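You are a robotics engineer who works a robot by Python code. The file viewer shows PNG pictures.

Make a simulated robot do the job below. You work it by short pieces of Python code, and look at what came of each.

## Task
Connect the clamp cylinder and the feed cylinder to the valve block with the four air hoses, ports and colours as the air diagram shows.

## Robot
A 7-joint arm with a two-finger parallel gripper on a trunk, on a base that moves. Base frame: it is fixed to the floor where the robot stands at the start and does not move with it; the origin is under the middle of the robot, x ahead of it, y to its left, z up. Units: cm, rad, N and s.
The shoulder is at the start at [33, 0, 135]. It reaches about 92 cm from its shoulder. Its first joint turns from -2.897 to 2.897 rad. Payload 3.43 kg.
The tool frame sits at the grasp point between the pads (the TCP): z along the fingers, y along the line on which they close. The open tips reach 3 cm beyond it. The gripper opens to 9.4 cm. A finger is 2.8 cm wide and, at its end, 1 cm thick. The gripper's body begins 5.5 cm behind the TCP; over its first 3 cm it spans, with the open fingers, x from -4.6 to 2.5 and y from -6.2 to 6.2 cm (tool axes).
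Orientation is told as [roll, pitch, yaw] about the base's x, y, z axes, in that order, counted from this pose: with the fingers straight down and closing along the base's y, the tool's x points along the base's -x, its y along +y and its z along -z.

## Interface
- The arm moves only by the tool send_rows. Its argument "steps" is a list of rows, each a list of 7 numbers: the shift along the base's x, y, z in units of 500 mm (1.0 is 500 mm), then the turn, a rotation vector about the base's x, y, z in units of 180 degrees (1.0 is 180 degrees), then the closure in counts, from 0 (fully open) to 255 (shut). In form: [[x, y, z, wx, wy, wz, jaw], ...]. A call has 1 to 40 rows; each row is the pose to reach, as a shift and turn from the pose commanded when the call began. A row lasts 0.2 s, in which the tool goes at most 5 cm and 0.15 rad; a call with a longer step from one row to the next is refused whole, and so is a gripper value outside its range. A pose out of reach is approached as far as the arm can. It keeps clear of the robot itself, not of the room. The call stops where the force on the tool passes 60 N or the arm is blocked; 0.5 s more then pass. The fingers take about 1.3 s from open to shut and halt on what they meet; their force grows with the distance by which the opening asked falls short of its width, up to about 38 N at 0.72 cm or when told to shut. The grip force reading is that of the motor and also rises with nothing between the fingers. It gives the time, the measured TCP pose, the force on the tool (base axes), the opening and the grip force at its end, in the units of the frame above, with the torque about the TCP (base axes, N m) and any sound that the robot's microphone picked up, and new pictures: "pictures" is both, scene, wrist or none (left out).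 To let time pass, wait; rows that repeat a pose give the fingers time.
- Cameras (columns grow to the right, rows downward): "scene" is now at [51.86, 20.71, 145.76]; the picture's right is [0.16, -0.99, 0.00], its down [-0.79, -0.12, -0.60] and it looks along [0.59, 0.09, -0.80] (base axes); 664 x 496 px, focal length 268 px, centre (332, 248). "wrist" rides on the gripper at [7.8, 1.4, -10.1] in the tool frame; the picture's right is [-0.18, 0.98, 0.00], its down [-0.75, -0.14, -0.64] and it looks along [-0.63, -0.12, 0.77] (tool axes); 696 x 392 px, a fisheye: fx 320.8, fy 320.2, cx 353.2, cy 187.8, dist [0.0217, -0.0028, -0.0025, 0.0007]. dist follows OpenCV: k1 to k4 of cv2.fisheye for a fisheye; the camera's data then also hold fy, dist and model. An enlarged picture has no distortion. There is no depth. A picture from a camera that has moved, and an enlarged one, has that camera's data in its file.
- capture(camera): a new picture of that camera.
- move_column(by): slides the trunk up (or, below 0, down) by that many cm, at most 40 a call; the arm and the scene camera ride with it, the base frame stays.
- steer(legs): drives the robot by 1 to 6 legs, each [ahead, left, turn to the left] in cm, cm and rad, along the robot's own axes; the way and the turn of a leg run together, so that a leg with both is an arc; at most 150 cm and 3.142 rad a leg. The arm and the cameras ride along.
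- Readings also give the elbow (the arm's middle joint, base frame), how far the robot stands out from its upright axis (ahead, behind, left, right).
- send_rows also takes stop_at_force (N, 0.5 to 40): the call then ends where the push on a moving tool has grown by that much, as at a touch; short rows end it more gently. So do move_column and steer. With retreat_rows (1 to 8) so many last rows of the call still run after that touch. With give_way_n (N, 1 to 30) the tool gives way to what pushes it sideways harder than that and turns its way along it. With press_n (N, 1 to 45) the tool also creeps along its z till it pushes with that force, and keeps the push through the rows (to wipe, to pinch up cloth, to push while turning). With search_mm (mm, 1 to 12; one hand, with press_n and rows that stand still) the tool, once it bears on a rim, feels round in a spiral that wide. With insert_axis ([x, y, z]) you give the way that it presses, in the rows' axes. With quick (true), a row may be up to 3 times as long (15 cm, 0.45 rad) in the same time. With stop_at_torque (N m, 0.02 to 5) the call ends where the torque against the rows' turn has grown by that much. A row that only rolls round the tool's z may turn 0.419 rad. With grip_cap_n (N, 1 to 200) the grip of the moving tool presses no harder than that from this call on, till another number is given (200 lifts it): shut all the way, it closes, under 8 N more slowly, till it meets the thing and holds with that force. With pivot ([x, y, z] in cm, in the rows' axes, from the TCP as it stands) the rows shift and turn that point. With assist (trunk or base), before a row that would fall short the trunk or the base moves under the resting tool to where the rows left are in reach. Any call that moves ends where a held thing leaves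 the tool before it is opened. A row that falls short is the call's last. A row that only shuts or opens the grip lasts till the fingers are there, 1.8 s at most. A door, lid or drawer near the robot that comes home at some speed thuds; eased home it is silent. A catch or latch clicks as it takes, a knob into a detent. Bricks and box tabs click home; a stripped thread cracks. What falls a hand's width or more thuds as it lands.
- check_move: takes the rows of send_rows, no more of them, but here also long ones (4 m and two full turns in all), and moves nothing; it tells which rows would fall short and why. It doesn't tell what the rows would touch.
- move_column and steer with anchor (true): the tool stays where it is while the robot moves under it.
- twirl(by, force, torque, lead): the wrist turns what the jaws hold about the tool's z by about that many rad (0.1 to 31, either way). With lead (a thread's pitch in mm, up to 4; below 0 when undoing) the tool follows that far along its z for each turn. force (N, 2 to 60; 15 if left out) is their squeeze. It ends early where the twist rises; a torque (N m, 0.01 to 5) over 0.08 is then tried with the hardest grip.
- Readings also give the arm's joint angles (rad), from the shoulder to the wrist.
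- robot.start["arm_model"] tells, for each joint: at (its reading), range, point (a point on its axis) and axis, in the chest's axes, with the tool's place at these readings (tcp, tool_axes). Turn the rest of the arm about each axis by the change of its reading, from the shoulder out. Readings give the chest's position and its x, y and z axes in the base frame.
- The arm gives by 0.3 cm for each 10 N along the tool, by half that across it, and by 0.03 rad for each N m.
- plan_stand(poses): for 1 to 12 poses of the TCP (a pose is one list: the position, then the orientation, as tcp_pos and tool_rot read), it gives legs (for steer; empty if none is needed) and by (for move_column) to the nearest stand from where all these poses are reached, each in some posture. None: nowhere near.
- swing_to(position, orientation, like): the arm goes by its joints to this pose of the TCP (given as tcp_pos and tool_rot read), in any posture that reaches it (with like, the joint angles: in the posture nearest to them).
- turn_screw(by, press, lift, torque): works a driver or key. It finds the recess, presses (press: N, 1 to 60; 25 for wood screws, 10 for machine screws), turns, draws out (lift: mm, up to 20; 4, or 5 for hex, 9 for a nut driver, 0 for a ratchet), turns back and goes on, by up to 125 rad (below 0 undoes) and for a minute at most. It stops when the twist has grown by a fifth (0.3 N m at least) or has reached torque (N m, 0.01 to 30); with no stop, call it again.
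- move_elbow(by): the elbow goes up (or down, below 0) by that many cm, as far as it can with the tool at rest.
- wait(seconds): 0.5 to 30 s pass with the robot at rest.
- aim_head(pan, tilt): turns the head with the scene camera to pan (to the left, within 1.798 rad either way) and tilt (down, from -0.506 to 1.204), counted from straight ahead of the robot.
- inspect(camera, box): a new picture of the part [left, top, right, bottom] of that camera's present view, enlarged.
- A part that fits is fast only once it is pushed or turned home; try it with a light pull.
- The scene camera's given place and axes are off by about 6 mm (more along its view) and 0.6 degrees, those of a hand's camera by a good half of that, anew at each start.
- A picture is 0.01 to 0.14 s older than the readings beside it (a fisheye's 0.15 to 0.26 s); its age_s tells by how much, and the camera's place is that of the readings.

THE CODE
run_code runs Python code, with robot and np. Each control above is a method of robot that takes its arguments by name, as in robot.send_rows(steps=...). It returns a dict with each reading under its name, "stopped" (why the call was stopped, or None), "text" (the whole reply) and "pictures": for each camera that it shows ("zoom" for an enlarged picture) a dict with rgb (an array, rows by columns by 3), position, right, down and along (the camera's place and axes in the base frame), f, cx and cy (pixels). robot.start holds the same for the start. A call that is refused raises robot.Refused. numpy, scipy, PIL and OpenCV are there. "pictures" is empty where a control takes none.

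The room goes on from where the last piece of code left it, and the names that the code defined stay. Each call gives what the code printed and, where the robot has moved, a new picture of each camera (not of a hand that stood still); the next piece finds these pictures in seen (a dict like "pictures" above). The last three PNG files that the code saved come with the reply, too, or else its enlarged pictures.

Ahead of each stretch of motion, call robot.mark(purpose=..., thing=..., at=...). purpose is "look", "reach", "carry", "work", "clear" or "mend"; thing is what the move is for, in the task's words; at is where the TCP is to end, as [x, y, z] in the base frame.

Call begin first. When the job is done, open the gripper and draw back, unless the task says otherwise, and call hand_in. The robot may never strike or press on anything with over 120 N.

Request:
begin()

```text
The code runs in /workdir/runs/start0.
time_s: 0.0
tcp_pos: [69.23, -19.15, 111.54]
tool_rot: [0.0, -0.001, -0.001]
ft_force: [-0.2, -0.2, 0.3]
wrist_torque: [0.0, 0.0, -0.02]
gripper_width: 9.4
grip_force: 0.1
joint angles: [-0.482, 1.372, 1.489, 1.922, -1.41, -1.714, -1.421]
elbow: [67.13, 13.51, 128.02]
trunk travel left (down, up): [-54.5, 6.5]
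robot x, y, heading: [-0.41, 0.05, -0.0]
stands out: [79.8, 45.0, 29.0, 29.0]
chest position: [33.0, -0.03, 134.92]
chest axes: [[1.0, 0.0, -0.0002], [0.0, 1.0, 0.0], [0.0002, 0.0, 1.0]]
head pan, tilt: [0.155, 0.932]
at 0 s; pictures: scene, wrist
```

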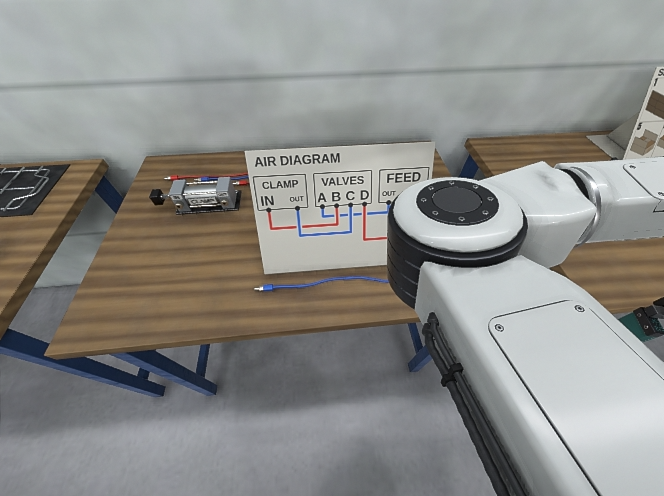

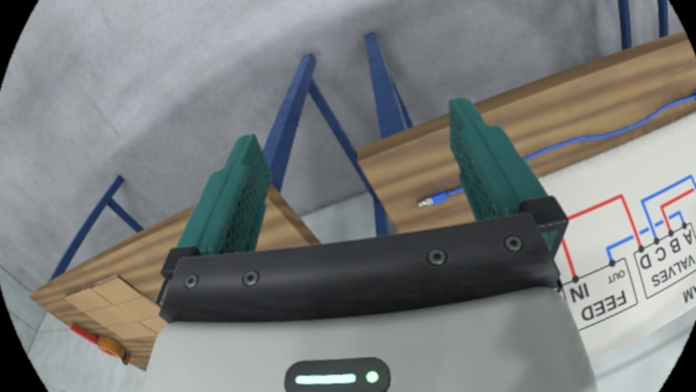

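```python
print(robot.start.keys())
print(robot.start["arm_model"])
from PIL import Image
def save(p,name):
    Image.fromarray(p['rgb']).save(name)
r=robot.inspect(camera='scene',box=[130,130,290,250]); save(r['pictures']['zoom'],'a.png')
r=robot.inspect(camera='scene',box=[230,130,450,300]); save(r['pictures']['zoom'],'b.png')
print({k:v for k,v in r['pictures']['zoom'].items() if k!='rgb'}, r['pictures']['zoom']['rgb'].shape)
print(r['text'])
```

```text
dict_keys(['stopped', 'text', 'time_s', 'tcp_pos', 'tool_rot', 'ft_force', 'wrist_torque', 'gripper_width', 'grip_force', 'joint angles', 'elbow', 'trunk travel left (down, up)', 'robot x, y, heading', 'stands out', 'chest position', 'chest axes', 'head pan, tilt', 'pictures', 'arm_model'])
{'at': [-0.48154, 1.372, 1.48929, 1.92108, -1.41058, -1.71409, -1.42035], 'range': [[-2.86234, 2.86234], [-1.15192, 2.16421], [-2.56563, 2.56563], [0.03491, 2.56563], [-2.86234, 2.86234], [-2.00713, 2.00713], [-3.00197, 3.00197]], 'point': [[-0.03, 0.0, 10.03], [-0.03, 0.0, 0.03], [9.64, 5.05, -2.17], [33.99, 13.55, -6.99], [39.23, 3.72, -6.08], [36.17, -19.14, -2.89], [36.17, -19.14, -9.89]], 'axis': [[0.0002, 0.0, -1.0], [0.4631, -0.8863, 0.0001], [0.8689, 0.454, -0.1973], [-0.1366, -0.1633, -0.9771], [0.1487, -0.9785, 0.1428], [-0.9886, -0.1502, 0.0], [0.0, 0.0, -1.0]], 'slides': [False, False, False, False, False, False, False], 'tcp': [36.17, -19.14, -23.39], 'tool_axes': [[-1.0, -0.0004, 0.0], [-0.0004, 1.0, 0.0], [0.0, 0.0, -1.0]]}
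{'position': array([ 51.86,  20.71, 145.76]), 'right': array([ 0.1555, -0.9878,  0.    ]), 'down': array([-0.7928, -0.1248, -0.5966]), 'along': array([ 0.5893,  0.0928, -0.8026]), 'f': 782.1, 'cx': 308.7, 'cy': 344.3, 'age_s': 0.112} (496, 664, 3)
2.92 times; it has an f, cx and cy of its own
at 0 s; pictures: a.png, b.png
```

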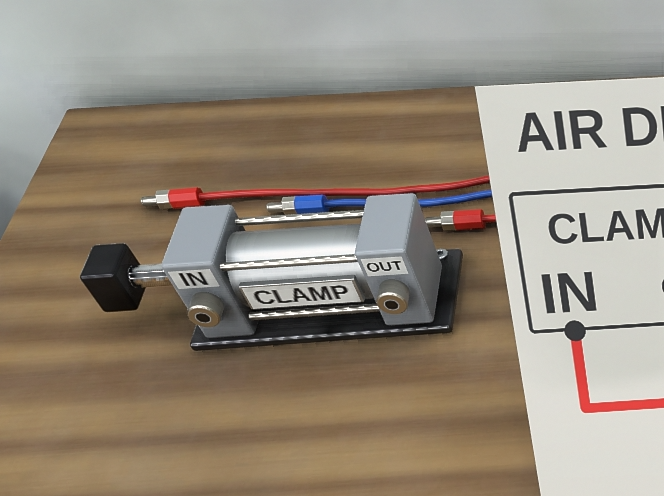

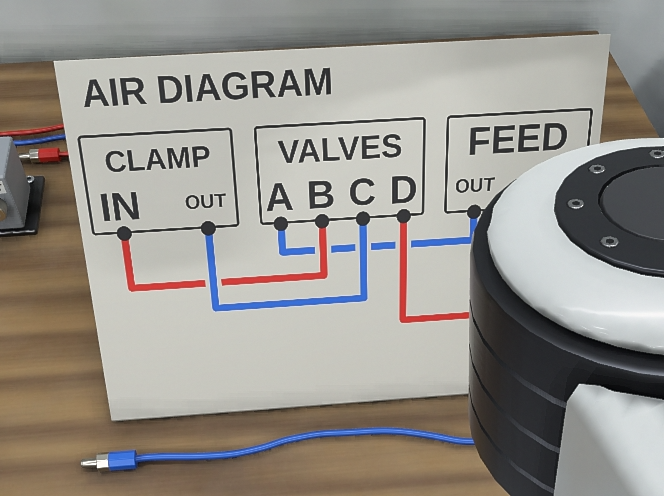

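```python
r=robot.inspect(camera='wrist',box=[400,60,696,392]); save(r['pictures']['zoom'],'a.png')
print({k:v for k,v in r['pictures']['zoom'].items() if k!='rgb'}, r['pictures']['zoom']['rgb'].shape)
r=robot.inspect(camera='scene',box=[20,100,480,420]); save(r['pictures']['zoom'],'b.png')
S0=robot.start['pictures']['scene']; W0=robot.start['pictures']['wrist']
print({k:v for k,v in W0.items() if k!='rgb'})
print({k:v for k,v in S0.items() if k!='rgb'})
```

```text
{'position': array([ 61.52, -17.85, 121.73]), 'right': array([ 1.836e-01,  9.830e-01, -9.000e-04]), 'down': array([ 0.754 , -0.1402,  0.6417]), 'along': array([ 0.6307, -0.1186, -0.767 ]), 'f': 242.9, 'cx': 174.9, 'cy': 174.9, 'age_s': 0.217} (696, 696, 3)
{'position': array([ 61.52, -17.85, 121.73]), 'right': array([ 1.836e-01,  9.830e-01, -9.000e-04]), 'down': array([ 0.754 , -0.1402,  0.6417]), 'along': array([ 0.6307, -0.1186, -0.767 ]), 'f': 320.8, 'cx': 353.2, 'cy': 187.8, 'fy': 320.2, 'dist': array([ 0.0217, -0.0028, -0.0025,  0.0007]), 'model': 'fisheye', 'age_s': 0.217}
{'position': array([ 51.86,  20.71, 145.76]), 'right': array([ 0.1555, -0.9878,  0.    ]), 'down': array([-0.7928, -0.1248, -0.5966]), 'along': array([ 0.5893,  0.0928, -0.8026]), 'f': 268.1, 'cx': 332.0, 'cy': 248.0, 'age_s': 0.112}
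at 0 s; pictures: a.png, b.png
```

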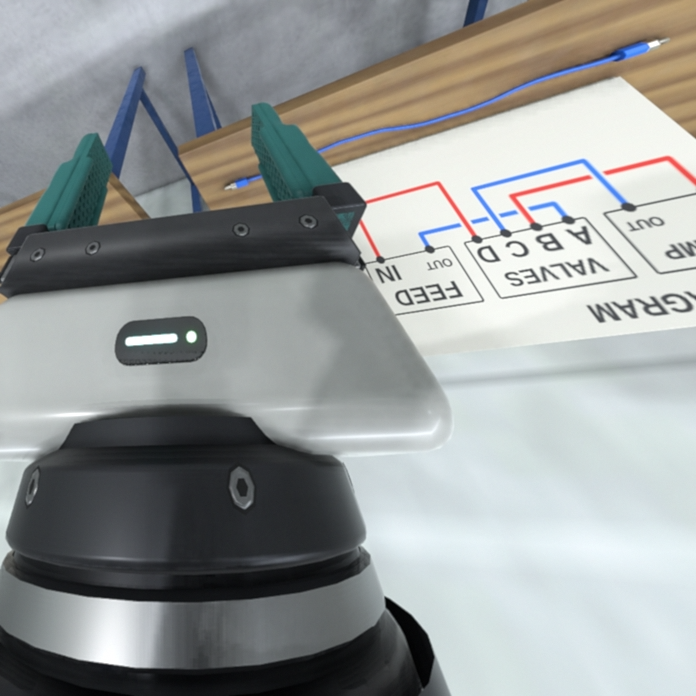

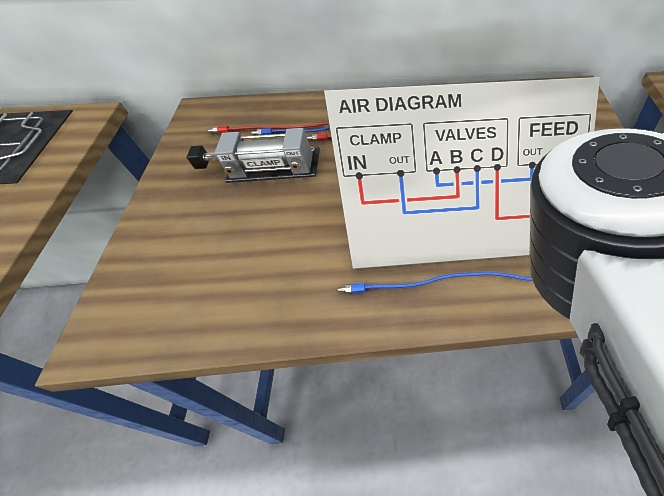

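```python
import cv2
def ray(p,u,v):
    if p.get('model')=='fisheye':
        K=np.array([[p['f'],0,p['cx']],[0,p['fy'],p['cy']],[0,0,1.]])
        xd=(u-p['cx'])/p['f']; yd=(v-p['cy'])/p['fy']; td=np.hypot(xd,yd); t=td; k=p['dist']
        for _ in range(20):
            t=t-(t*(1+k[0]*t**2+k[1]*t**4+k[2]*t**6+k[3]*t**8)-td)/(1+3*k[0]*t**2+5*k[1]*t**4+7*k[2]*t**6+9*k[3]*t**8)
        d=np.array([np.sin(t)*xd/max(td,1e-9),np.sin(t)*yd/max(td,1e-9),np.cos(t)])
    else:
        d=np.array([(u-p['cx'])/p['f'],(v-p['cy'])/p.get('fy',p['f']),1.])
    w=d[0]*np.array(p['right'])+d[1]*np.array(p['down'])+d[2]*np.array(p['along'])
    return np.array(p['position'],float),w/np.linalg.norm(w)
def proj(p,X):
    X=np.array(X,float)-p['position']; d=np.array([X@p['right'],X@p['down'],X@p['along']])
    if p.get('model')=='fisheye':
        r=np.hypot(d[0],d[1]); t=np.arctan2(r,d[2]); k=p['dist']; td=t*(1+k[0]*t**2+k[1]*t**4+k[2]*t**6+k[3]*t**8)
        return np.array([p['cx']+p['f']*td*d[0]/r,p['cy']+p['fy']*td*d[1]/r])
    return np.array([p['cx']+p['f']*d[0]/d[2],p['cy']+p.get('fy',p['f'])*d[1]/d[2]])
def onz(p,u,v,z):
    o,d=ray(p,u,v); return o+d*(z-o[2])/d[2]
def tri(*obs):
    A=np.zeros((3,3)); b=np.zeros(3); R=[ray(*o) for o in obs]
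    for o,d in R:
        M=np.eye(3)-np.outer(d,d); A+=M; b+=M@o
    X=np.linalg.solve(A,b)
    return X,[round(float(np.linalg.norm(np.cross(X-o,d))),2) for o,d in R]
np.set_printoptions(precision=2,suppress=True)
ZW=robot.inspect(camera='wrist',box=[400,60,696,392])['pictures']['zoom']
ZB=robot.inspect(camera='scene',box=[230,130,450,300])['pictures']['zoom']
print('hose tip',tri((ZW,667,40),(ZB,81,464)))
print('board bl',tri((ZW,620,77),(ZB,111,420)))
print('clamp out',tri((ZW,629,207),(ZB,208,229)))
print('A',tri((ZW,568,218),(ZB,281,224)))
print('D',tri((ZW,475,240),(ZB,403,216)))
print('feed out',tri((ZW,430,249),(ZB,474,211)))
```

```text
hose tip (array([80.37, 45.09, 85.43]), [0.01, 0.01])
board bl (array([85.12, 43.95, 85.24]), [0.03, 0.03])
clamp out (array([ 95.54,  35.92, 100.15]), [0.08, 0.08])
A (array([ 96.91,  30.16, 100.12]), [0.19, 0.19])
D (array([ 99.67,  20.32, 100.2 ]), [0.06, 0.06])
feed out (array([100.79,  14.6 , 100.43]), [0.03, 0.03])
at 0 s; pictures: 006_zoom.png, 007_zoom.png
```

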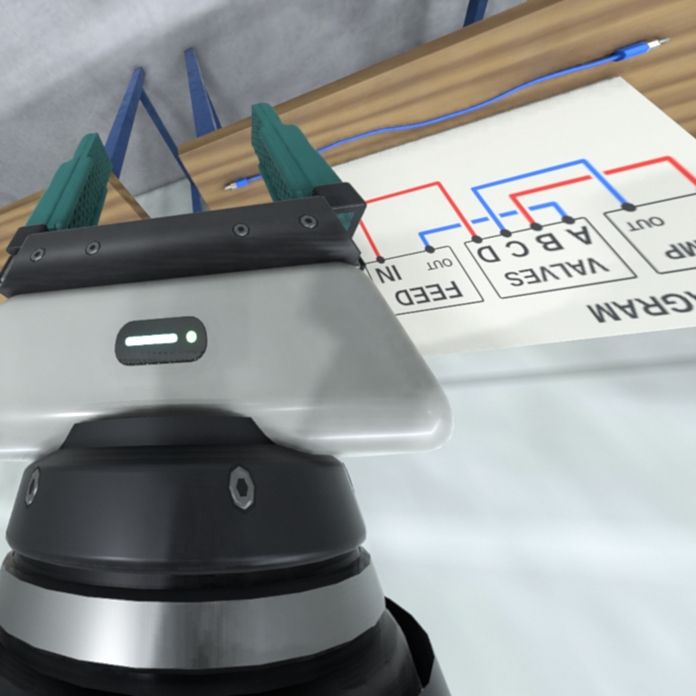

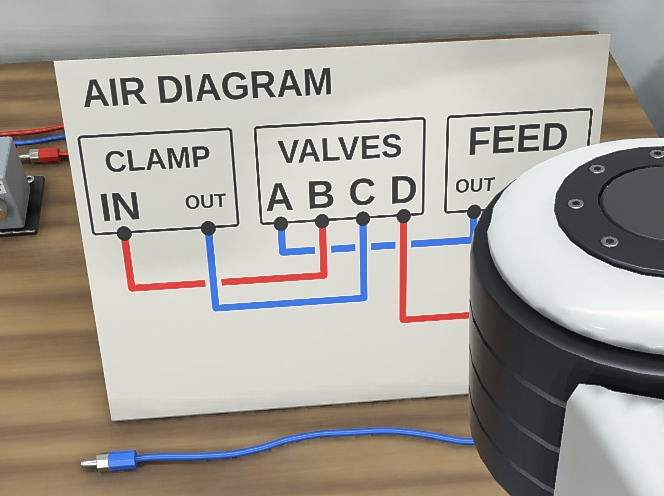

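```python
for n,(u,v) in dict(fl=(46,353),bl=(146,156),br=(437,141),f2=(418,320),cylL=(176,213),cylR=(239,209),red1=(164,179),blue=(194,180),red2=(232,183),Rt_bl=(467,138),Rt_fl=(553,272),Lt_br=(104,160)).items():
    print(n,onz(S0,u,v,85.2))
print('fr',onz(W0,358,154,85.2),'tip',onz(W0,418,204,85.5))
print('tl',tri((ZB,54,61),(ZW,695,330)))
# board plane
P=np.array([[85.12,43.95,85.24],[95.54,35.92,100.15],[100.79,14.6,100.43]]); n=np.cross(P[1]-P[0],P[2]-P[0]); n/=np.linalg.norm(n); print(n)
for u,v in [(54,61),(610,34),(111,420),(470,395)]:
    o,d=ray(ZB,u,v); print(o+d*((P[0]-o)@n)/(d@n))
```

```text
fl [58.46 84.86 85.2 ]
bl [128.18 103.86  85.2 ]
br [155.56  -5.49  85.2 ]
f2 [78.67  4.51 85.2 ]
cylL [102.19  77.86  85.2 ]
cylR [106.91  59.09  85.2 ]
red1 [116.79  90.12  85.2 ]
blue [117.91  79.56  85.2 ]
red2 [118.45  65.95  85.2 ]
Rt_bl [159.65 -17.66  85.2 ]
Rt_fl [ 97.6  -31.12  85.2 ]
Lt_br [123.45 117.9   85.2 ]
fr [ 85.74 -21.74  85.2 ] tip [ 96.4  -14.12  85.5 ]
tl (array([112.97,  51.74, 106.51]), [3.79, 3.79])
[ 0.85  0.2  -0.49]
[ 99.54  47.25 111.9 ]
[109.33   6.5  112.01]
[85.14 43.94 85.27]
[92.78 12.17 85.36]
at 0 s; pictures: none, as the robot has not moved
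```

```python
robot.mark(purpose='look',thing='bench and floor ahead of the base',at=[69.2,-19.2,111.5])
r=robot.aim_head(pan=0.0,tilt=1.204); print(r['text']); S1=r['pictures']['scene']
print({k:v for k,v in S1.items() if k!='rgb'})
```

```text
time_s: 1.2
tcp_pos: [69.23, -19.15, 111.54]
tool_rot: [0.0, -0.001, -0.001]
ft_force: [-0.2, -0.5, 0.0]
wrist_torque: [-0.01, 0.0, 0.02]
gripper_width: 9.4
grip_force: 0.1
joint angles: [-0.482, 1.372, 1.489, 1.922, -1.41, -1.714, -1.421]
elbow: [67.13, 13.51, 128.02]
trunk travel left (down, up): [-54.5, 6.5]
robot x, y, heading: [-0.41, 0.05, -0.0]
stands out: [79.8, 45.0, 29.0, 29.0]
chest position: [33.0, -0.03, 134.92]
chest axes: [[1.0, 0.0, -0.0002], [0.0, 1.0, 0.0], [0.0002, 0.0, 1.0]]
head pan, tilt: [0.0, 1.201]
{'position': array([ 50.03,  19.51, 143.93]), 'right': array([ 0., -1.,  0.]), 'down': array([-0.93, -0.  , -0.36]), 'along': array([ 0.36,  0.  , -0.93]), 'f': 268.1, 'cx': 332.0, 'cy': 248.0, 'age_s': 0.123}
at 1 s; pictures: scene, wrist
```

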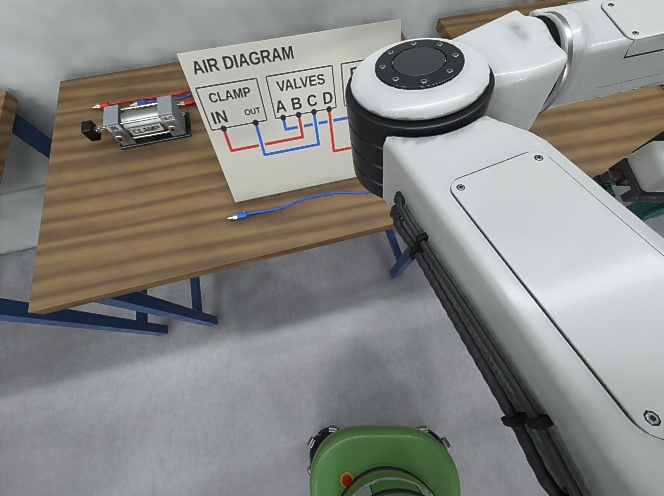

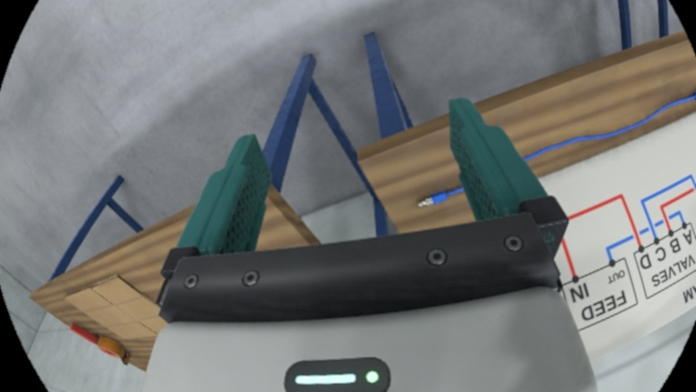

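```python
from scipy.spatial.transform import Rotation as Rot
from scipy.optimize import least_squares
AM=robot.start['arm_model']; Q0=np.array(AM['at']); QR=np.array(AM['range']); AP=np.array(AM['point']); AX=np.array(AM['axis']); AX/=np.linalg.norm(AX,axis=1)[:,None]
R0=np.diag([-1.,1,-1])
def fk(q):
    R=np.eye(3); t=np.zeros(3); pts=[]
    for i in range(7):
        pts.append(R@AP[i]+t)
        Ri=Rot.from_rotvec(AX[i]*(q[i]-Q0[i])).as_matrix()
        t=R@(AP[i]-Ri@AP[i])+t; R=R@Ri
    return R@np.array(AM['tcp'])+t, R@np.array(AM['tool_axes']).T, np.array(pts)
def rpy2R(rpy): return Rot.from_euler('xyz',rpy).as_matrix()@R0
def R2rpy(R): return Rot.from_matrix(R@R0.T).as_euler('xyz')
def ik(p,R,q0,w=0.02):
    def f(q):
        a,b,_=fk(q); return np.r_[a-p,20*Rot.from_matrix(b@R.T).as_rotvec(),w*(q-q0)]
    s=least_squares(f,np.clip(q0,QR[:,0]+.021,QR[:,1]-.021),bounds=(QR[:,0]+.02,QR[:,1]-.02)); return s.x,np.linalg.norm(s.fun[:6])
for n,(u,v) in dict(fl=(28,313),bl=(60,80),f2=(393,228),cylL=(120,150),cylR=(191,135)).items():
    print(n,onz(S1,u,v,85.2))
print(onz(S1,385,426,30))
for q in ([0.48,1.372,-1.489,1.922,1.41,-1.714,1.42],):
    print(fk(np.array(q)))
for p in ([36,-5,-10],[40,-10,-12],[30,-15,-12]):
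    q,e=ik(np.array(p,float),R0,np.array([0.9,1.6,-1.489,1.922,1.41,-1.714,1.42])); print(p,q,e,fk(q)[2][3])
```

```text
fl [57.8  84.79 85.2 ]
bl [128.63 103.87  85.2 ]
f2 [77.95  4.76 85.2 ]
cylL [101.52  77.52  85.2 ]
cylR [106.78  59.09  85.2 ]
[24.94  0.29 30.  ]
(array([ 48.91,  17.29, -23.38]), array([[-1., -0.,  0.],
       [-0.,  1.,  0.],
       [-0.,  0., -1.]]), array([[ -0.03,   0.  ,  10.03],
       [ -0.03,   0.  ,   0.03],
       [  9.65,  -5.04,  -2.17],
       [ 34.01, -13.5 ,  -7.  ],
       [ 39.23,  -3.66,  -6.08],
       [ 48.89,  17.28,  -2.88],
       [ 48.89,  17.28,  -9.88]]))
[36, -5, -10] [ 1.18  1.61 -1.21  2.43  1.87 -1.78  1.29] 1.4093782205931786e-05 [ 17.37 -32.87   2.71]
[40, -10, -12] [ 1.22  1.56 -1.29  2.29  1.75 -1.79  1.09] 1.3443192361818934e-05 [ 16.16 -33.58   0.67]
[30, -15, -12] [ 1.53  1.52 -1.21  2.53  1.84 -1.82  1.03] 2.1997849167418185e-05 [  5.06 -36.93  -0.54]
at 1 s; pictures: none, as the robot has not moved
```

```python
robot.mark(purpose='reach',thing='bench with the valve block',at=[73,-10,131])
r=robot.move_column(by=6.0); print(r['tcp_pos'],r['chest position'])
q,e=ik(np.array([40,-10,-10.]),R0,np.array([1.22,1.56,-1.29,2.29,1.75,-1.79,1.09])); print(q,e)
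try:
    r=robot.swing_to(position=[73,-10,131],orientation=[0,0,0],like=list(map(float,q))); print(r['text'])
except robot.Refused as ex: print('refused',ex)
```

```text
[69.26, -19.06, 117.54] [33.08, 0.02, 140.65]
[ 1.21  1.59 -1.24  2.27  1.8  -1.81  1.09] 1.913371671957037e-06
refused it found no way there; nothing moved
at 2 s; pictures: scene, wrist
```

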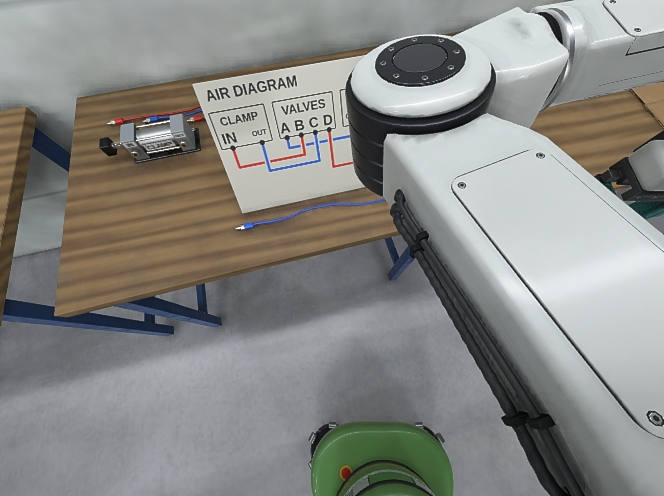

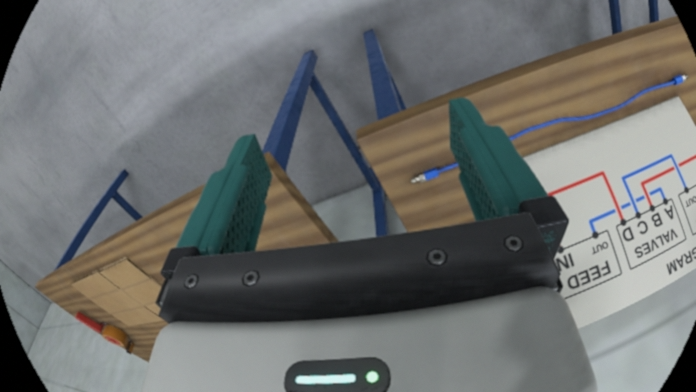

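```python
qn=np.array(r['joint angles']); print(qn)
for s in np.linspace(0,1,11):
    qq=qn+(q-qn)*s; a,b,c=fk(qq); print(round(s,1),a,b[:,2],c[3])
# self-motion at a goal
def selfmotion(p,R,q0,j=2,vals=None):
    out=[]; q=q0.copy()
    for v in vals:
        def f(x):
            qq=x.copy(); a,b,_=fk(qq); return np.r_[a-p,20*Rot.from_matrix(b@R.T).as_rotvec(),30*(x[j]-v)]
        s=least_squares(f,np.clip(q,QR[:,0]+.001,QR[:,1]-.001),bounds=(QR[:,0],QR[:,1])); q=s.x
        out.append((q.copy(),np.linalg.norm(s.fun)))
    return out
for p in ([36,-19,-23.4],[45,-10,-25]):
  print(p)
  for qq,e in selfmotion(np.array(p),R0,qn,2,np.arange(1.5,-2.1,-0.3)): print(qq,round(e,2),fk(qq)[2][3])
```

```text
[-0.48  1.38  1.49  1.92 -1.42 -1.71 -1.42]
0.0 [ 36.24 -19.12 -23.24] [ 0. -0. -1.] [34.01 13.58 -6.81]
0.1 [ 41.45 -27.91 -13.25] [ 0.42 -0.22 -0.88] [36.04  7.95 -5.04]
0.2 [ 43.46 -34.64   0.55] [ 0.7  -0.42 -0.57] [37.03  2.27 -3.36]
0.3 [ 42.79 -36.56  15.74] [ 0.84 -0.51 -0.19] [37.06 -3.31 -1.83]
0.4 [ 41.4  -32.55  28.91] [ 0.9  -0.42  0.13] [36.23 -8.67 -0.52]
0.5 [ 41.49 -23.93  36.78] [ 0.94 -0.2   0.26] [ 34.62 -13.75   0.54]
0.6 [ 43.98 -13.98  37.27] [0.99 0.02 0.16] [ 32.31 -18.51   1.32]
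0.7 [47.76 -6.47 30.26] [ 0.98  0.14 -0.15] [ 29.32 -22.92   1.83]
0.8 [50.03 -3.77 17.68] [ 0.83  0.13 -0.54] [ 25.66 -26.94   2.09]
0.9 [47.88 -5.75  2.98] [ 0.49  0.05 -0.87] [ 21.32 -30.5    2.12]
1.0 [ 40. -10. -10.] [ 0. -0. -1.] [ 16.29 -33.47   2.  ]
[36, -19, -23.4]
[-0.49  1.38  1.5   1.93 -1.42 -1.7  -1.43] 0.0 [33.99 13.74 -6.62]
[-0.45  1.07  1.22  1.94 -1.2  -2.01 -1.31] 1.01 [ 31.41  11.29 -16.53]
[-0.45  0.87  1.02  1.95 -1.08 -2.01 -1.14] 6.42 [ 28.09  10.09 -22.28]
[-0.35  0.55  0.7   2.03 -0.77 -2.01 -0.82] 10.47 [ 21.21   5.24 -30.16]
[-0.05  0.23  0.31  2.27 -0.31 -2.01 -0.47] 11.57 [ 11.9   -0.54 -35.29]
[ 0.25  0.17  0.    2.33 -0.17 -2.01 -0.37] 11.75 [  9.62  -2.52 -35.9 ]
[ 0.56  0.16 -0.3   2.35 -0.08 -2.01 -0.3 ] 11.8 [  8.51  -4.02 -36.04]
[ 0.87  0.17 -0.6   2.36  0.02 -2.01 -0.23] 11.78 [  7.73  -5.83 -35.97]
[ 1.45  0.91 -1.1   2.25  1.39 -2.01  0.6 ] 9.52 [  7.09 -29.68 -21.39]
[ 1.46  1.05 -1.28  2.29  1.39 -2.01  0.72] 3.75 [  7.09 -32.13 -17.49]
[ 1.49  1.28 -1.5   2.33  1.4  -1.82  0.81] 0.0 [  6.55 -35.16 -10.48]
[ 1.46  1.79 -1.8   2.33  1.58 -1.25  0.85] 0.0 [  7.69 -35.73   7.35]
[45, -10, -25]
[-0.67  1.37  1.5   1.73 -1.38 -1.67 -1.04] 0.0 [30.81 19.71 -7.08]
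[-0.62  1.09  1.2   1.75 -1.12 -1.98 -0.94] 0.0 [ 29.19  16.66 -16.06]
[-0.6   0.88  0.97  1.77 -0.95 -2.01 -0.77] 4.28 [ 26.54  14.35 -21.84]
[-0.5   0.65  0.68  1.83 -0.7  -2.01 -0.54] 7.84 [ 22.81   9.72 -27.8 ]
[-0.27  0.42  0.33  1.99 -0.37 -2.01 -0.28] 9.51 [ 18.04   3.72 -32.37]
[ 0.02  0.33  0.01  2.09 -0.15 -2.01 -0.12] 10.0 [ 15.57  -0.35 -33.83]
[ 0.32  0.32 -0.3   2.13  0.02 -2.01 -0.  ] 10.1 [ 14.48  -3.62 -34.12]
[ 0.64  0.37 -0.62  2.14  0.24 -2.01  0.14] 9.9 [ 14.25  -7.83 -33.51]
[ 1.03  0.79 -1.03  2.06  1.07 -2.01  0.63] 7.82 [ 17.08 -22.04 -24.7 ]
[ 1.09  1.   -1.26  2.1   1.22 -2.01  0.83] 2.72 [ 17.88 -26.58 -19.03]
[ 1.14  1.27 -1.5   2.14  1.35 -1.79  0.96] 0.0 [ 18.2  -30.66 -10.84]
[ 1.11  1.71 -1.8   2.14  1.56 -1.31  1.01] 0.0 [ 19.51 -31.49   4.15]
at 2 s; pictures: none, as the robot has not moved
```

```python
def pathdev(qa,qb):
    P=np.array([fk(qa+(qb-qa)*s)[0] for s in np.linspace(0,1,21)]); a,b=P[0],P[-1]; d=b-a; L=np.linalg.norm(d); d=d/L
    t=np.clip((P-a)@d,0,L); return np.linalg.norm(P-a-np.outer(t,d),axis=1).max(), min(a[2],b[2])-P[:,2].min(), P[:,0].max(), P[:,2].min()
res=[]
for tilt in (30,45,60,75):
  for p in ([45,-15,-20],[50,-15,-15],[50,-20,-10],[55,-15,-10],[45,-25,-15],[50,-20,0]):
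    R=Rot.from_euler('y',-tilt,degrees=True).as_matrix()@R0
    for j3 in (-0.4,-0.7,-1.0):
        (qq,e),=selfmotion(np.array(p,float),R,np.array([0.9,0.8,j3,2.1,0.6,-1.6,0.5]),2,[j3])
        if e<0.05: res.append((pathdev(qn,qq),tilt,p,qq,fk(qq)[2][3]))
res.sort(key=lambda x:x[0][0])
for x in res[:25]: print(np.array(x[0]),*x[1:])
```

```text
[ 20.26   0.    50.   -23.24] 60 [50, -20, 0] [ 0.77  0.83 -0.4   2.31  0.6  -1.9   0.25] [ 22.39 -19.56 -22.43]
[ 20.59   0.    45.3  -23.24] 45 [45, -25, -15] [ 0.89  0.55 -0.4   2.3   0.58 -1.97 -0.  ] [ 15.21 -16.42 -29.78]
[ 22.07   0.    55.12 -23.24] 45 [55, -15, -10] [ 0.54  0.73 -0.4   2.12  0.38 -1.97  0.18] [ 24.16 -12.89 -25.25]
[ 22.86   0.    50.   -23.24] 75 [50, -20, 0] [ 0.78  0.67 -0.4   2.38  0.5  -1.61  0.16] [ 19.35 -17.07 -26.86]
[ 22.91   0.    45.   -23.24] 60 [45, -25, -15] [ 0.94  0.4  -0.4   2.37  0.57 -1.68 -0.09] [ 11.53 -13.47 -32.76]
[ 23.09   0.    50.   -23.24] 60 [50, -20, -10] [ 0.75  0.55 -0.4   2.33  0.45 -1.74  0.07] [ 17.37 -14.06 -29.8 ]
[ 23.36   0.    50.35 -23.24] 45 [50, -15, -15] [ 0.58  0.54 -0.4   2.29  0.33 -1.96  0.11] [ 19.18 -10.89 -30.01]
[ 24.02   0.    45.66 -23.24] 45 [45, -15, -20] [ 0.63  0.33 -0.4   2.41  0.29 -1.92  0.01] [ 13.3   -7.91 -33.88]
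[ 24.41   0.    55.   -23.24] 60 [55, -15, -10] [ 0.57  0.58 -0.4   2.22  0.3  -1.68  0.11] [ 20.46 -11.26 -29.02]
[ 24.71   0.    50.63 -23.24] 45 [50, -20, 0] [ 1.02  1.08 -0.7   2.21  0.93 -1.94  0.53] [ 19.78 -27.79 -14.99]
[ 24.93   0.    45.   -23.24] 75 [45, -25, -15] [ 0.99  0.25 -0.4   2.39  0.63 -1.36 -0.22] [  8.08  -9.77 -35.03]
[ 25.45   0.    50.   -23.24] 75 [50, -20, -10] [ 0.77  0.39 -0.4   2.37  0.43 -1.4  -0.03] [ 13.43 -11.07 -32.93]
[ 25.53   0.    50.1  -23.24] 60 [50, -15, -15] [ 0.61  0.38 -0.4   2.37  0.28 -1.65  0.03] [ 14.75  -8.58 -33.11]
[ 25.81   0.    45.25 -23.24] 60 [45, -15, -20] [ 0.68  0.17 -0.4   2.47  0.28 -1.58 -0.08] [  8.31  -4.8  -35.99]
[ 25.88   0.    50.08 -23.24] 60 [50, -20, 0] [ 1.04  0.92 -0.7   2.32  0.73 -1.74  0.43] [ 17.84 -25.68 -20.25]
[ 26.23   0.    50.68 -23.24] 45 [50, -20, -10] [ 0.97  0.77 -0.7   2.26  0.66 -1.91  0.32] [ 17.69 -21.65 -24.62]
[ 26.34   0.    45.71 -23.24] 45 [45, -25, -15] [ 1.15  0.61 -0.7   2.31  0.68 -1.87  0.13] [ 11.84 -20.48 -28.78]
[ 26.49   0.    55.   -23.24] 75 [55, -15, -10] [ 0.58  0.43 -0.4   2.27  0.26 -1.34  0.05] [ 16.33  -9.02 -32.24]
[ 27.18   0.    50.   -23.24] 75 [50, -20, 0] [ 1.04  0.74 -0.7   2.39  0.55 -1.48  0.32] [ 15.7  -22.17 -25.49]
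[ 27.53   0.    50.01 -23.24] 75 [50, -15, -15] [ 0.64  0.22 -0.4   2.39  0.27 -1.28 -0.06] [ 10.09  -5.71 -35.4 ]
[ 27.7    0.    45.17 -23.24] 75 [45, -15, -20] [ 0.73  0.   -0.4   2.48  0.34 -1.21 -0.21] [  3.62  -1.27 -37.05]
[ 27.78   0.    45.03 -23.24] 60 [45, -25, -15] [ 1.21  0.44 -0.7   2.38  0.62 -1.6   0.  ] [  8.86 -16.45 -32.23]
[ 27.92   0.    55.49 -23.24] 45 [55, -15, -10] [ 0.79  0.8  -0.7   2.15  0.54 -1.87  0.36] [ 21.76 -18.71 -23.75]
[ 27.97   0.    50.11 -23.24] 60 [50, -20, -10] [ 1.    0.6  -0.7   2.34  0.52 -1.65  0.2 ] [ 14.59 -18.46 -28.87]
[ 28.71   0.    50.79 -23.24] 45 [50, -15, -15] [ 0.84  0.59 -0.7   2.31  0.44 -1.9   0.26] [ 17.15 -15.58 -29.17]
at 2 s; pictures: none, as the robot has not moved
```

```python
ch=np.array(r['chest position'])
Rm=Rot.from_euler('y',-42,degrees=True).as_matrix()@R0
(qm,e),=selfmotion(np.array([48,-20,-15.]),Rm,np.array([0.5,0.6,0,2.1,0.3,-1.9,0.]),2,[-0.1]); 
qf,e2=ik(np.array([43,-14,-11.]),R0,np.array([1.21,1.6,-1.3,2.2,1.8,-1.8,1.0]))
print(qm,e,qf,e2,pathdev(qn,qm),pathdev(qm,qf))
if e<0.3 and pathdev(qn,qm)[0]<19.5 and pathdev(qm,qf)[0]<19.5:
    r=robot.swing_to(position=list(ch+fk(qm)[0]),orientation=list(R2rpy(Rm)),like=list(map(float,qm))); print(r['tcp_pos'],r['joint angles'])
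    r=robot.swing_to(position=list(ch+fk(qf)[0]),orientation=[0,0,0],like=list(map(float,qf))); print(r['text'])
```

```text
[ 0.46  0.53 -0.1   2.26  0.32 -2.01 -0.09] 1.1663949359585908 [ 1.23  1.59 -1.3   2.14  1.74 -1.79  0.93] 2.2313785463134774e-06 (np.float64(17.46407515603474), np.float64(0.0), np.float64(48.42688874966874), np.float64(-23.241038039281204)) (np.float64(14.771135777510723), np.float64(0.0), np.float64(53.34963391186329), np.float64(-15.463894062067189))
at 2 s; pictures: none, as the robot has not moved
```

```python
Rm=Rot.from_euler('y',-48,degrees=True).as_matrix()@R0
(qm,e),=selfmotion(np.array([48,-20,-14.]),Rm,np.array([0.5,0.6,0,2.1,0.3,-1.9,0.]),2,[-0.1]); 
print(qm,e,qf,e2,pathdev(qn,qm),pathdev(qm,qf))
if e<0.3 and pathdev(qn,qm)[0]<19.5 and pathdev(qm,qf)[0]<19.5:
    r=robot.swing_to(position=list(ch+fk(qm)[0]),orientation=list(R2rpy(Rm)),like=list(map(float,qm))); print(r['tcp_pos'],r['joint angles'])
    r=robot.swing_to(position=list(ch+fk(qf)[0]),orientation=[0,0,0],like=list(map(float,qf))); print(r['text'])
```

```text
[ 0.47  0.53 -0.1   2.29  0.35 -1.99 -0.08] 1.337806136308032e-09 [ 1.23  1.59 -1.3   2.14  1.74 -1.79  0.93] 2.2313785463134774e-06 (np.float64(17.472288673378888), np.float64(0.0), np.float64(48.060208581606005), np.float64(-23.241038039281204)) (np.float64(14.854653207885168), np.float64(0.0), np.float64(52.83299974436874), np.float64(-14.000000000515165))
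[81.09, -19.89, 126.69] [-0.449, 1.321, 1.272, 2.098, -0.618, -1.843, -1.304]
Traceback (most recent call last):
  File "code11", line 7, in <module>
    r=robot.swing_to(position=list(ch+fk(qf)[0]),orientation=[0,0,0],like=list(map(float,qf))); print(r['text'])
Refused: it found no way there; nothing moved
at 4 s; pictures: scene, wrist
```

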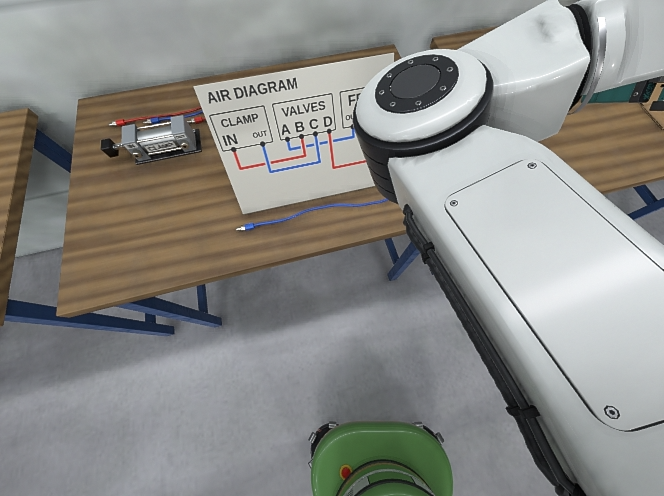

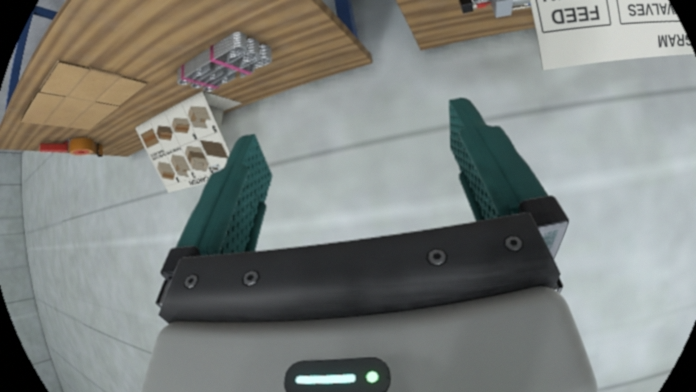

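```python
W2=seen['wrist']
r=robot.move_elbow(by=-28); print(r['text'])
qn=np.array(r['joint angles']); print(pathdev(qn,qf))
```

```text
time_s: 5.3
tcp_pos: [81.06, -19.92, 126.68]
tool_rot: [-0.003, -0.835, 0.0]
ft_force: [1.0, 0.8, 0.1]
wrist_torque: [-0.02, -0.04, 0.0]
gripper_width: 9.4
grip_force: 0.2
joint angles: [-0.367, 1.012, 1.011, 2.152, -0.353, -2.002, -0.962]
elbow: [64.38, 8.61, 123.39]
out of reach, approached as far as the arm can: row 1
trunk travel left (down, up): [-60.5, 0.5]
robot x, y, heading: [-0.41, 0.05, -0.0]
stands out: [84.3, 45.0, 29.0, 29.0]
chest position: [33.0, -0.03, 141.07]
chest axes: [[1.0, 0.0, -0.0002], [0.0, 1.0, 0.0001], [0.0002, -0.0001, 1.0]]
head pan, tilt: [0.0, 1.201]
(np.float64(36.6745957523287), np.float64(0.0), np.float64(52.14042100140336), np.float64(-14.403019794375428))
at 5 s; pictures: scene, wrist
```

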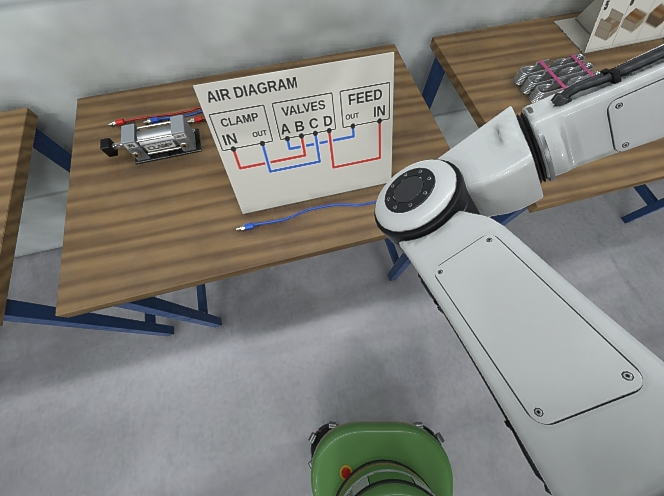

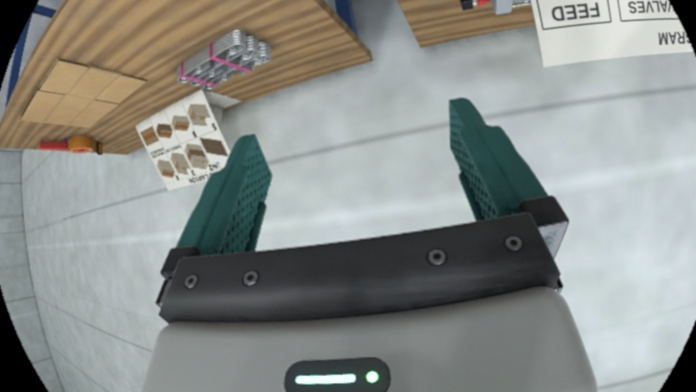

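```python
S2=seen['scene']
res=[]
for tilt in (45,55,65,75):
  for p in ([48,-20,-14],[50,-20,-10],[50,-20,-5],[50,-25,-10],[55,-20,-5]):
    R=Rot.from_euler('y',-tilt,degrees=True).as_matrix()@R0
    for j3 in (-0.4,-0.7,-1.0):
        (qq,e),=selfmotion(np.array(p,float),R,np.array([0.9,0.8,j3,2.1,0.6,-1.6,0.5]),2,[j3])
        if e<0.05 and qq[5]>-1.8: res.append((pathdev(qn,qq)[0],pathdev(qq,qf)[0],tilt,p,qq,fk(qq)[2][3]))
res.sort(key=lambda x:x[0])
for x in res[:25]: print(round(x[0],1),round(x[1],1),*x[2:])
```

```text
8.8 10.9 65 [50, -20, -5] [ 0.76  0.63 -0.4   2.35  0.49 -1.73  0.13] [ 18.94 -16.02 -27.79]
9.0 10.8 65 [55, -20, -5] [ 0.69  0.69 -0.4   2.2   0.45 -1.64  0.11] [ 21.07 -15.67 -26.41]
9.2 10.7 55 [50, -25, -10] [ 0.85  0.64 -0.4   2.22  0.57 -1.79  0.04] [ 17.56 -17.7  -27.67]
9.6 11.5 65 [50, -25, -10] [ 0.87  0.54 -0.4   2.27  0.56 -1.59 -0.02] [ 15.27 -15.96 -29.99]
9.6 12.2 75 [50, -20, -5] [ 0.77  0.53 -0.4   2.39  0.46 -1.51  0.07] [ 16.5  -14.06 -30.29]
9.8 12.1 75 [55, -20, -5] [ 0.71  0.59 -0.4   2.23  0.41 -1.42  0.06] [ 18.78 -14.11 -28.91]
9.9 12.4 75 [50, -25, -10] [ 0.89  0.44 -0.4   2.29  0.56 -1.38 -0.08] [ 13.03 -13.9  -32.01]
10.6 12.2 65 [50, -20, -10] [ 0.76  0.5  -0.4   2.35  0.44 -1.63  0.04] [ 16.07 -13.13 -30.93]
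11.3 13.4 75 [50, -20, -10] [ 0.77  0.39 -0.4   2.37  0.43 -1.4  -0.03] [ 13.43 -11.07 -32.93]
11.7 11.2 55 [48, -20, -14] [ 0.76  0.47 -0.4   2.35  0.44 -1.79  0.02] [ 15.42 -12.6  -31.48]
12.3 12.0 65 [48, -20, -14] [ 0.78  0.36 -0.4   2.39  0.43 -1.57 -0.04] [ 12.65 -10.57 -33.4 ]
12.7 7.2 65 [50, -20, -5] [ 1.02  0.7  -0.7   2.36  0.56 -1.62  0.28] [ 15.6  -20.96 -26.55]
12.8 8.6 75 [50, -20, -5] [ 1.03  0.58 -0.7   2.39  0.48 -1.42  0.2 ] [ 13.7  -18.24 -29.45]
12.8 6.0 55 [50, -20, -5] [ 1.01  0.81 -0.7   2.32  0.67 -1.79  0.36] [ 17.39 -23.22 -23.37]
12.9 6.0 55 [55, -20, -5] [ 0.93  0.86 -0.7   2.16  0.62 -1.71  0.33] [ 19.85 -22.66 -21.92]
13.0 13.0 75 [48, -20, -14] [ 0.81  0.26 -0.4   2.4   0.44 -1.34 -0.12] [  9.93  -8.3  -34.93]
13.0 7.1 65 [55, -20, -5] [ 0.95  0.75 -0.7   2.21  0.52 -1.53  0.28] [ 18.04 -20.87 -25.03]
13.2 8.4 75 [55, -20, -5] [ 0.95  0.65 -0.7   2.24  0.44 -1.33  0.21] [ 16.16 -18.68 -27.88]
13.4 8.8 75 [50, -25, -10] [ 1.15  0.49 -0.7   2.3   0.58 -1.29  0.02] [ 10.4  -17.19 -31.37]
13.5 7.7 65 [50, -25, -10] [ 1.13  0.6  -0.7   2.28  0.61 -1.49  0.11] [ 12.16 -19.89 -29.06]
13.8 6.7 55 [50, -25, -10] [ 1.1   0.7  -0.7   2.24  0.67 -1.67  0.18] [ 14.01 -22.25 -26.38]
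14.0 7.0 55 [50, -20, -10] [ 0.99  0.66 -0.7   2.32  0.56 -1.74  0.24] [ 15.66 -19.66 -27.49]
14.1 8.2 65 [50, -20, -10] [ 1.01  0.55 -0.7   2.36  0.49 -1.55  0.16] [ 13.51 -17.15 -30.18]
14.3 9.4 75 [50, -20, -10] [ 1.03  0.43 -0.7   2.37  0.44 -1.33  0.08] [ 11.35 -14.32 -32.46]
15.3 7.5 55 [48, -20, -14] [ 1.02  0.52 -0.7   2.36  0.5  -1.71  0.14] [ 12.95 -16.46 -30.8 ]
at 5 s; pictures: none, as the robot has not moved
```

```python
Rm=Rot.from_euler('y',-65,degrees=True).as_matrix()@R0
qm=np.array([1.02,0.7,-0.7,2.36,0.56,-1.62,0.28])
try:
    r=robot.swing_to(position=list(ch+np.array([50,-20,-5.])),orientation=list(R2rpy(Rm)),like=list(map(float,qm))); print(r['tcp_pos'],r['joint angles'])
    if r['joint angles'][2]<0.3:
        r=robot.swing_to(position=list(ch+fk(qf)[0]),orientation=[0,0,0],like=list(map(float,qf))); print(r['text'])
except robot.Refused as ex: print('refused',ex)
```

```text
[83.1, -19.96, 135.69] [1.614, 1.822, -1.798, 2.321, 0.316, -0.63, 1.546]
time_s: 14.3
tcp_pos: [76.17, -13.95, 129.66]
tool_rot: [0.001, -0.003, 0.004]
ft_force: [0.5, -0.1, 0.0]
wrist_torque: [-0.02, 0.0, 0.01]
gripper_width: 9.4
grip_force: 0.0
joint angles: [1.234, 1.625, -1.302, 2.135, 1.763, -1.765, 0.925]
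elbow: [48.64, -33.81, 143.12]
trunk travel left (down, up): [-60.5, 0.5]
robot x, y, heading: [-0.41, 0.05, -0.0]
stands out: [81.0, 45.0, 29.0, 40.9]
chest position: [32.96, -0.03, 140.16]
chest axes: [[1.0, 0.0, -0.0001], [0.0, 1.0, 0.0001], [0.0001, -0.0001, 1.0]]
head pan, tilt: [0.0, 1.201]
at 14 s; pictures: scene, wrist
```

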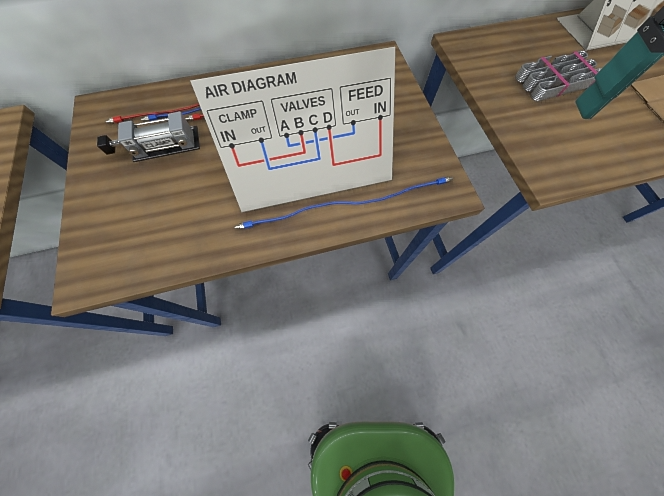

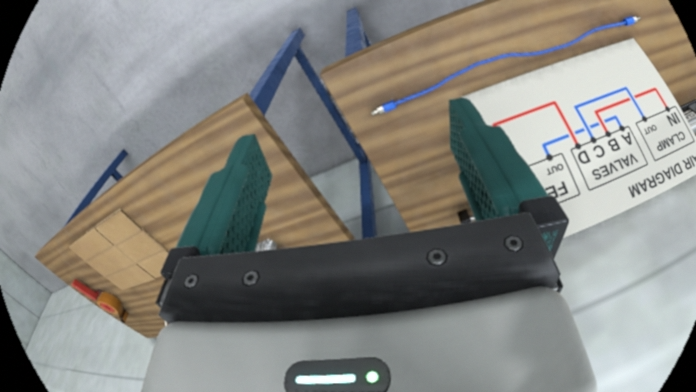

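```python
S3=seen['scene']; W3=seen['wrist']
robot.mark(purpose='reach',thing='bench with the valve block',at=[112,27.5,129.7])
r=robot.steer(legs=[[38,17.5,0.253]]); print(r['text'])
```

```text
time_s: 18.3
tcp_pos: [113.79, 27.4, 129.55]
tool_rot: [0.004, -0.001, 0.249]
ft_force: [-0.1, -0.1, 0.9]
wrist_torque: [-0.07, 0.03, -0.02]
gripper_width: 9.4
grip_force: 0.1
joint angles: [1.232, 1.623, -1.304, 2.136, 1.761, -1.763, 0.927]
elbow: [92.25, 1.45, 143.04]
trunk travel left (down, up): [-59.6, 1.4]
robot x, y, heading: [36.58, 22.28, 0.245]
stands out: [81.1, 45.0, 34.7, 40.9]
chest position: [68.64, 30.22, 140.0]
chest axes: [[0.9695, 0.2451, -0.0003], [-0.2451, 0.9695, 0.0], [0.0003, 0.0, 1.0]]
head pan, tilt: [0.0, 1.201]
at 18 s; pictures: scene, wrist
```

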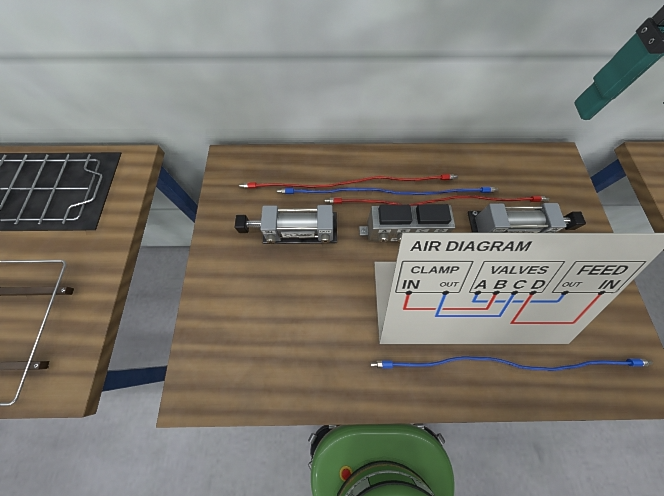

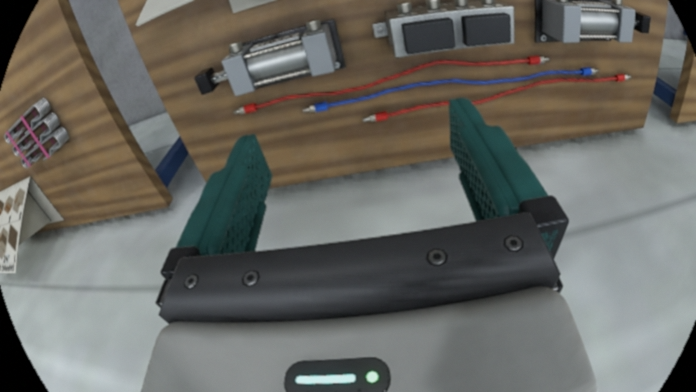

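```python
S4=seen['scene']; W4=seen['wrist']
Z1=robot.inspect(camera='scene',box=[345,165,475,262])['pictures']['zoom']; save(Z1,'a.png')
Z2=robot.inspect(camera='scene',box=[350,190,664,400])['pictures']['zoom']; save(Z2,'b.png')
Z3=robot.inspect(camera='wrist',box=[110,0,450,150])['pictures']['zoom']; save(Z3,'c.png')
```

```text
at 18 s; pictures: a.png, b.png, c.png
```

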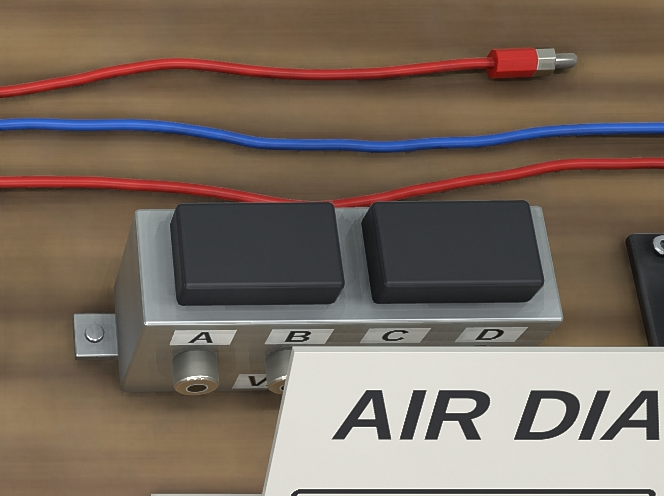

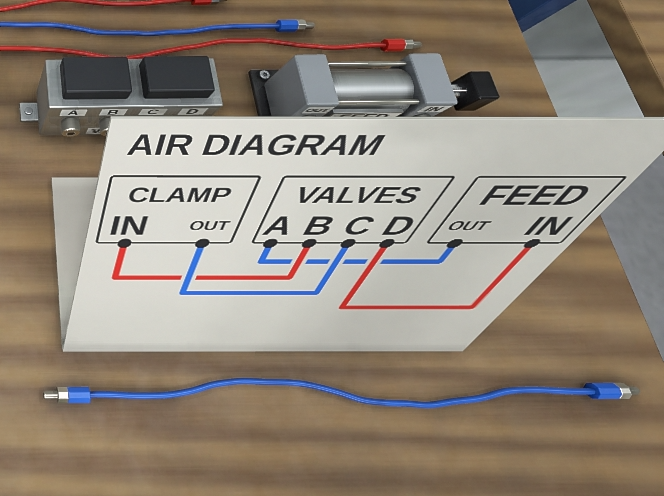

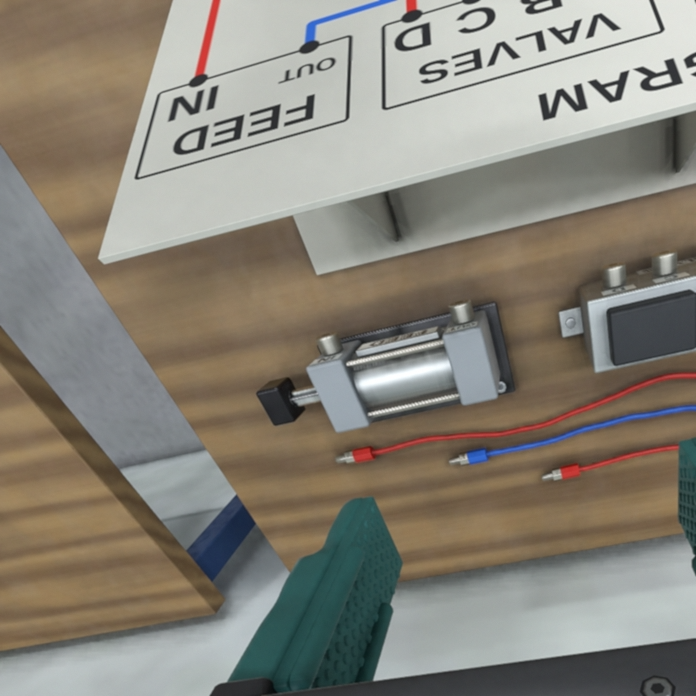

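```python
Z4=robot.inspect(camera='wrist',box=[360,0,540,80])['pictures']['zoom']; save(Z4,'a.png')
Z5=robot.inspect(camera='scene',box=[225,165,355,262])['pictures']['zoom']; save(Z5,'b.png')
Z6=robot.inspect(camera='scene',box=[465,165,595,262])['pictures']['zoom']; save(Z6,'c.png')
```

```text
at 18 s; pictures: a.png, b.png, c.png
```

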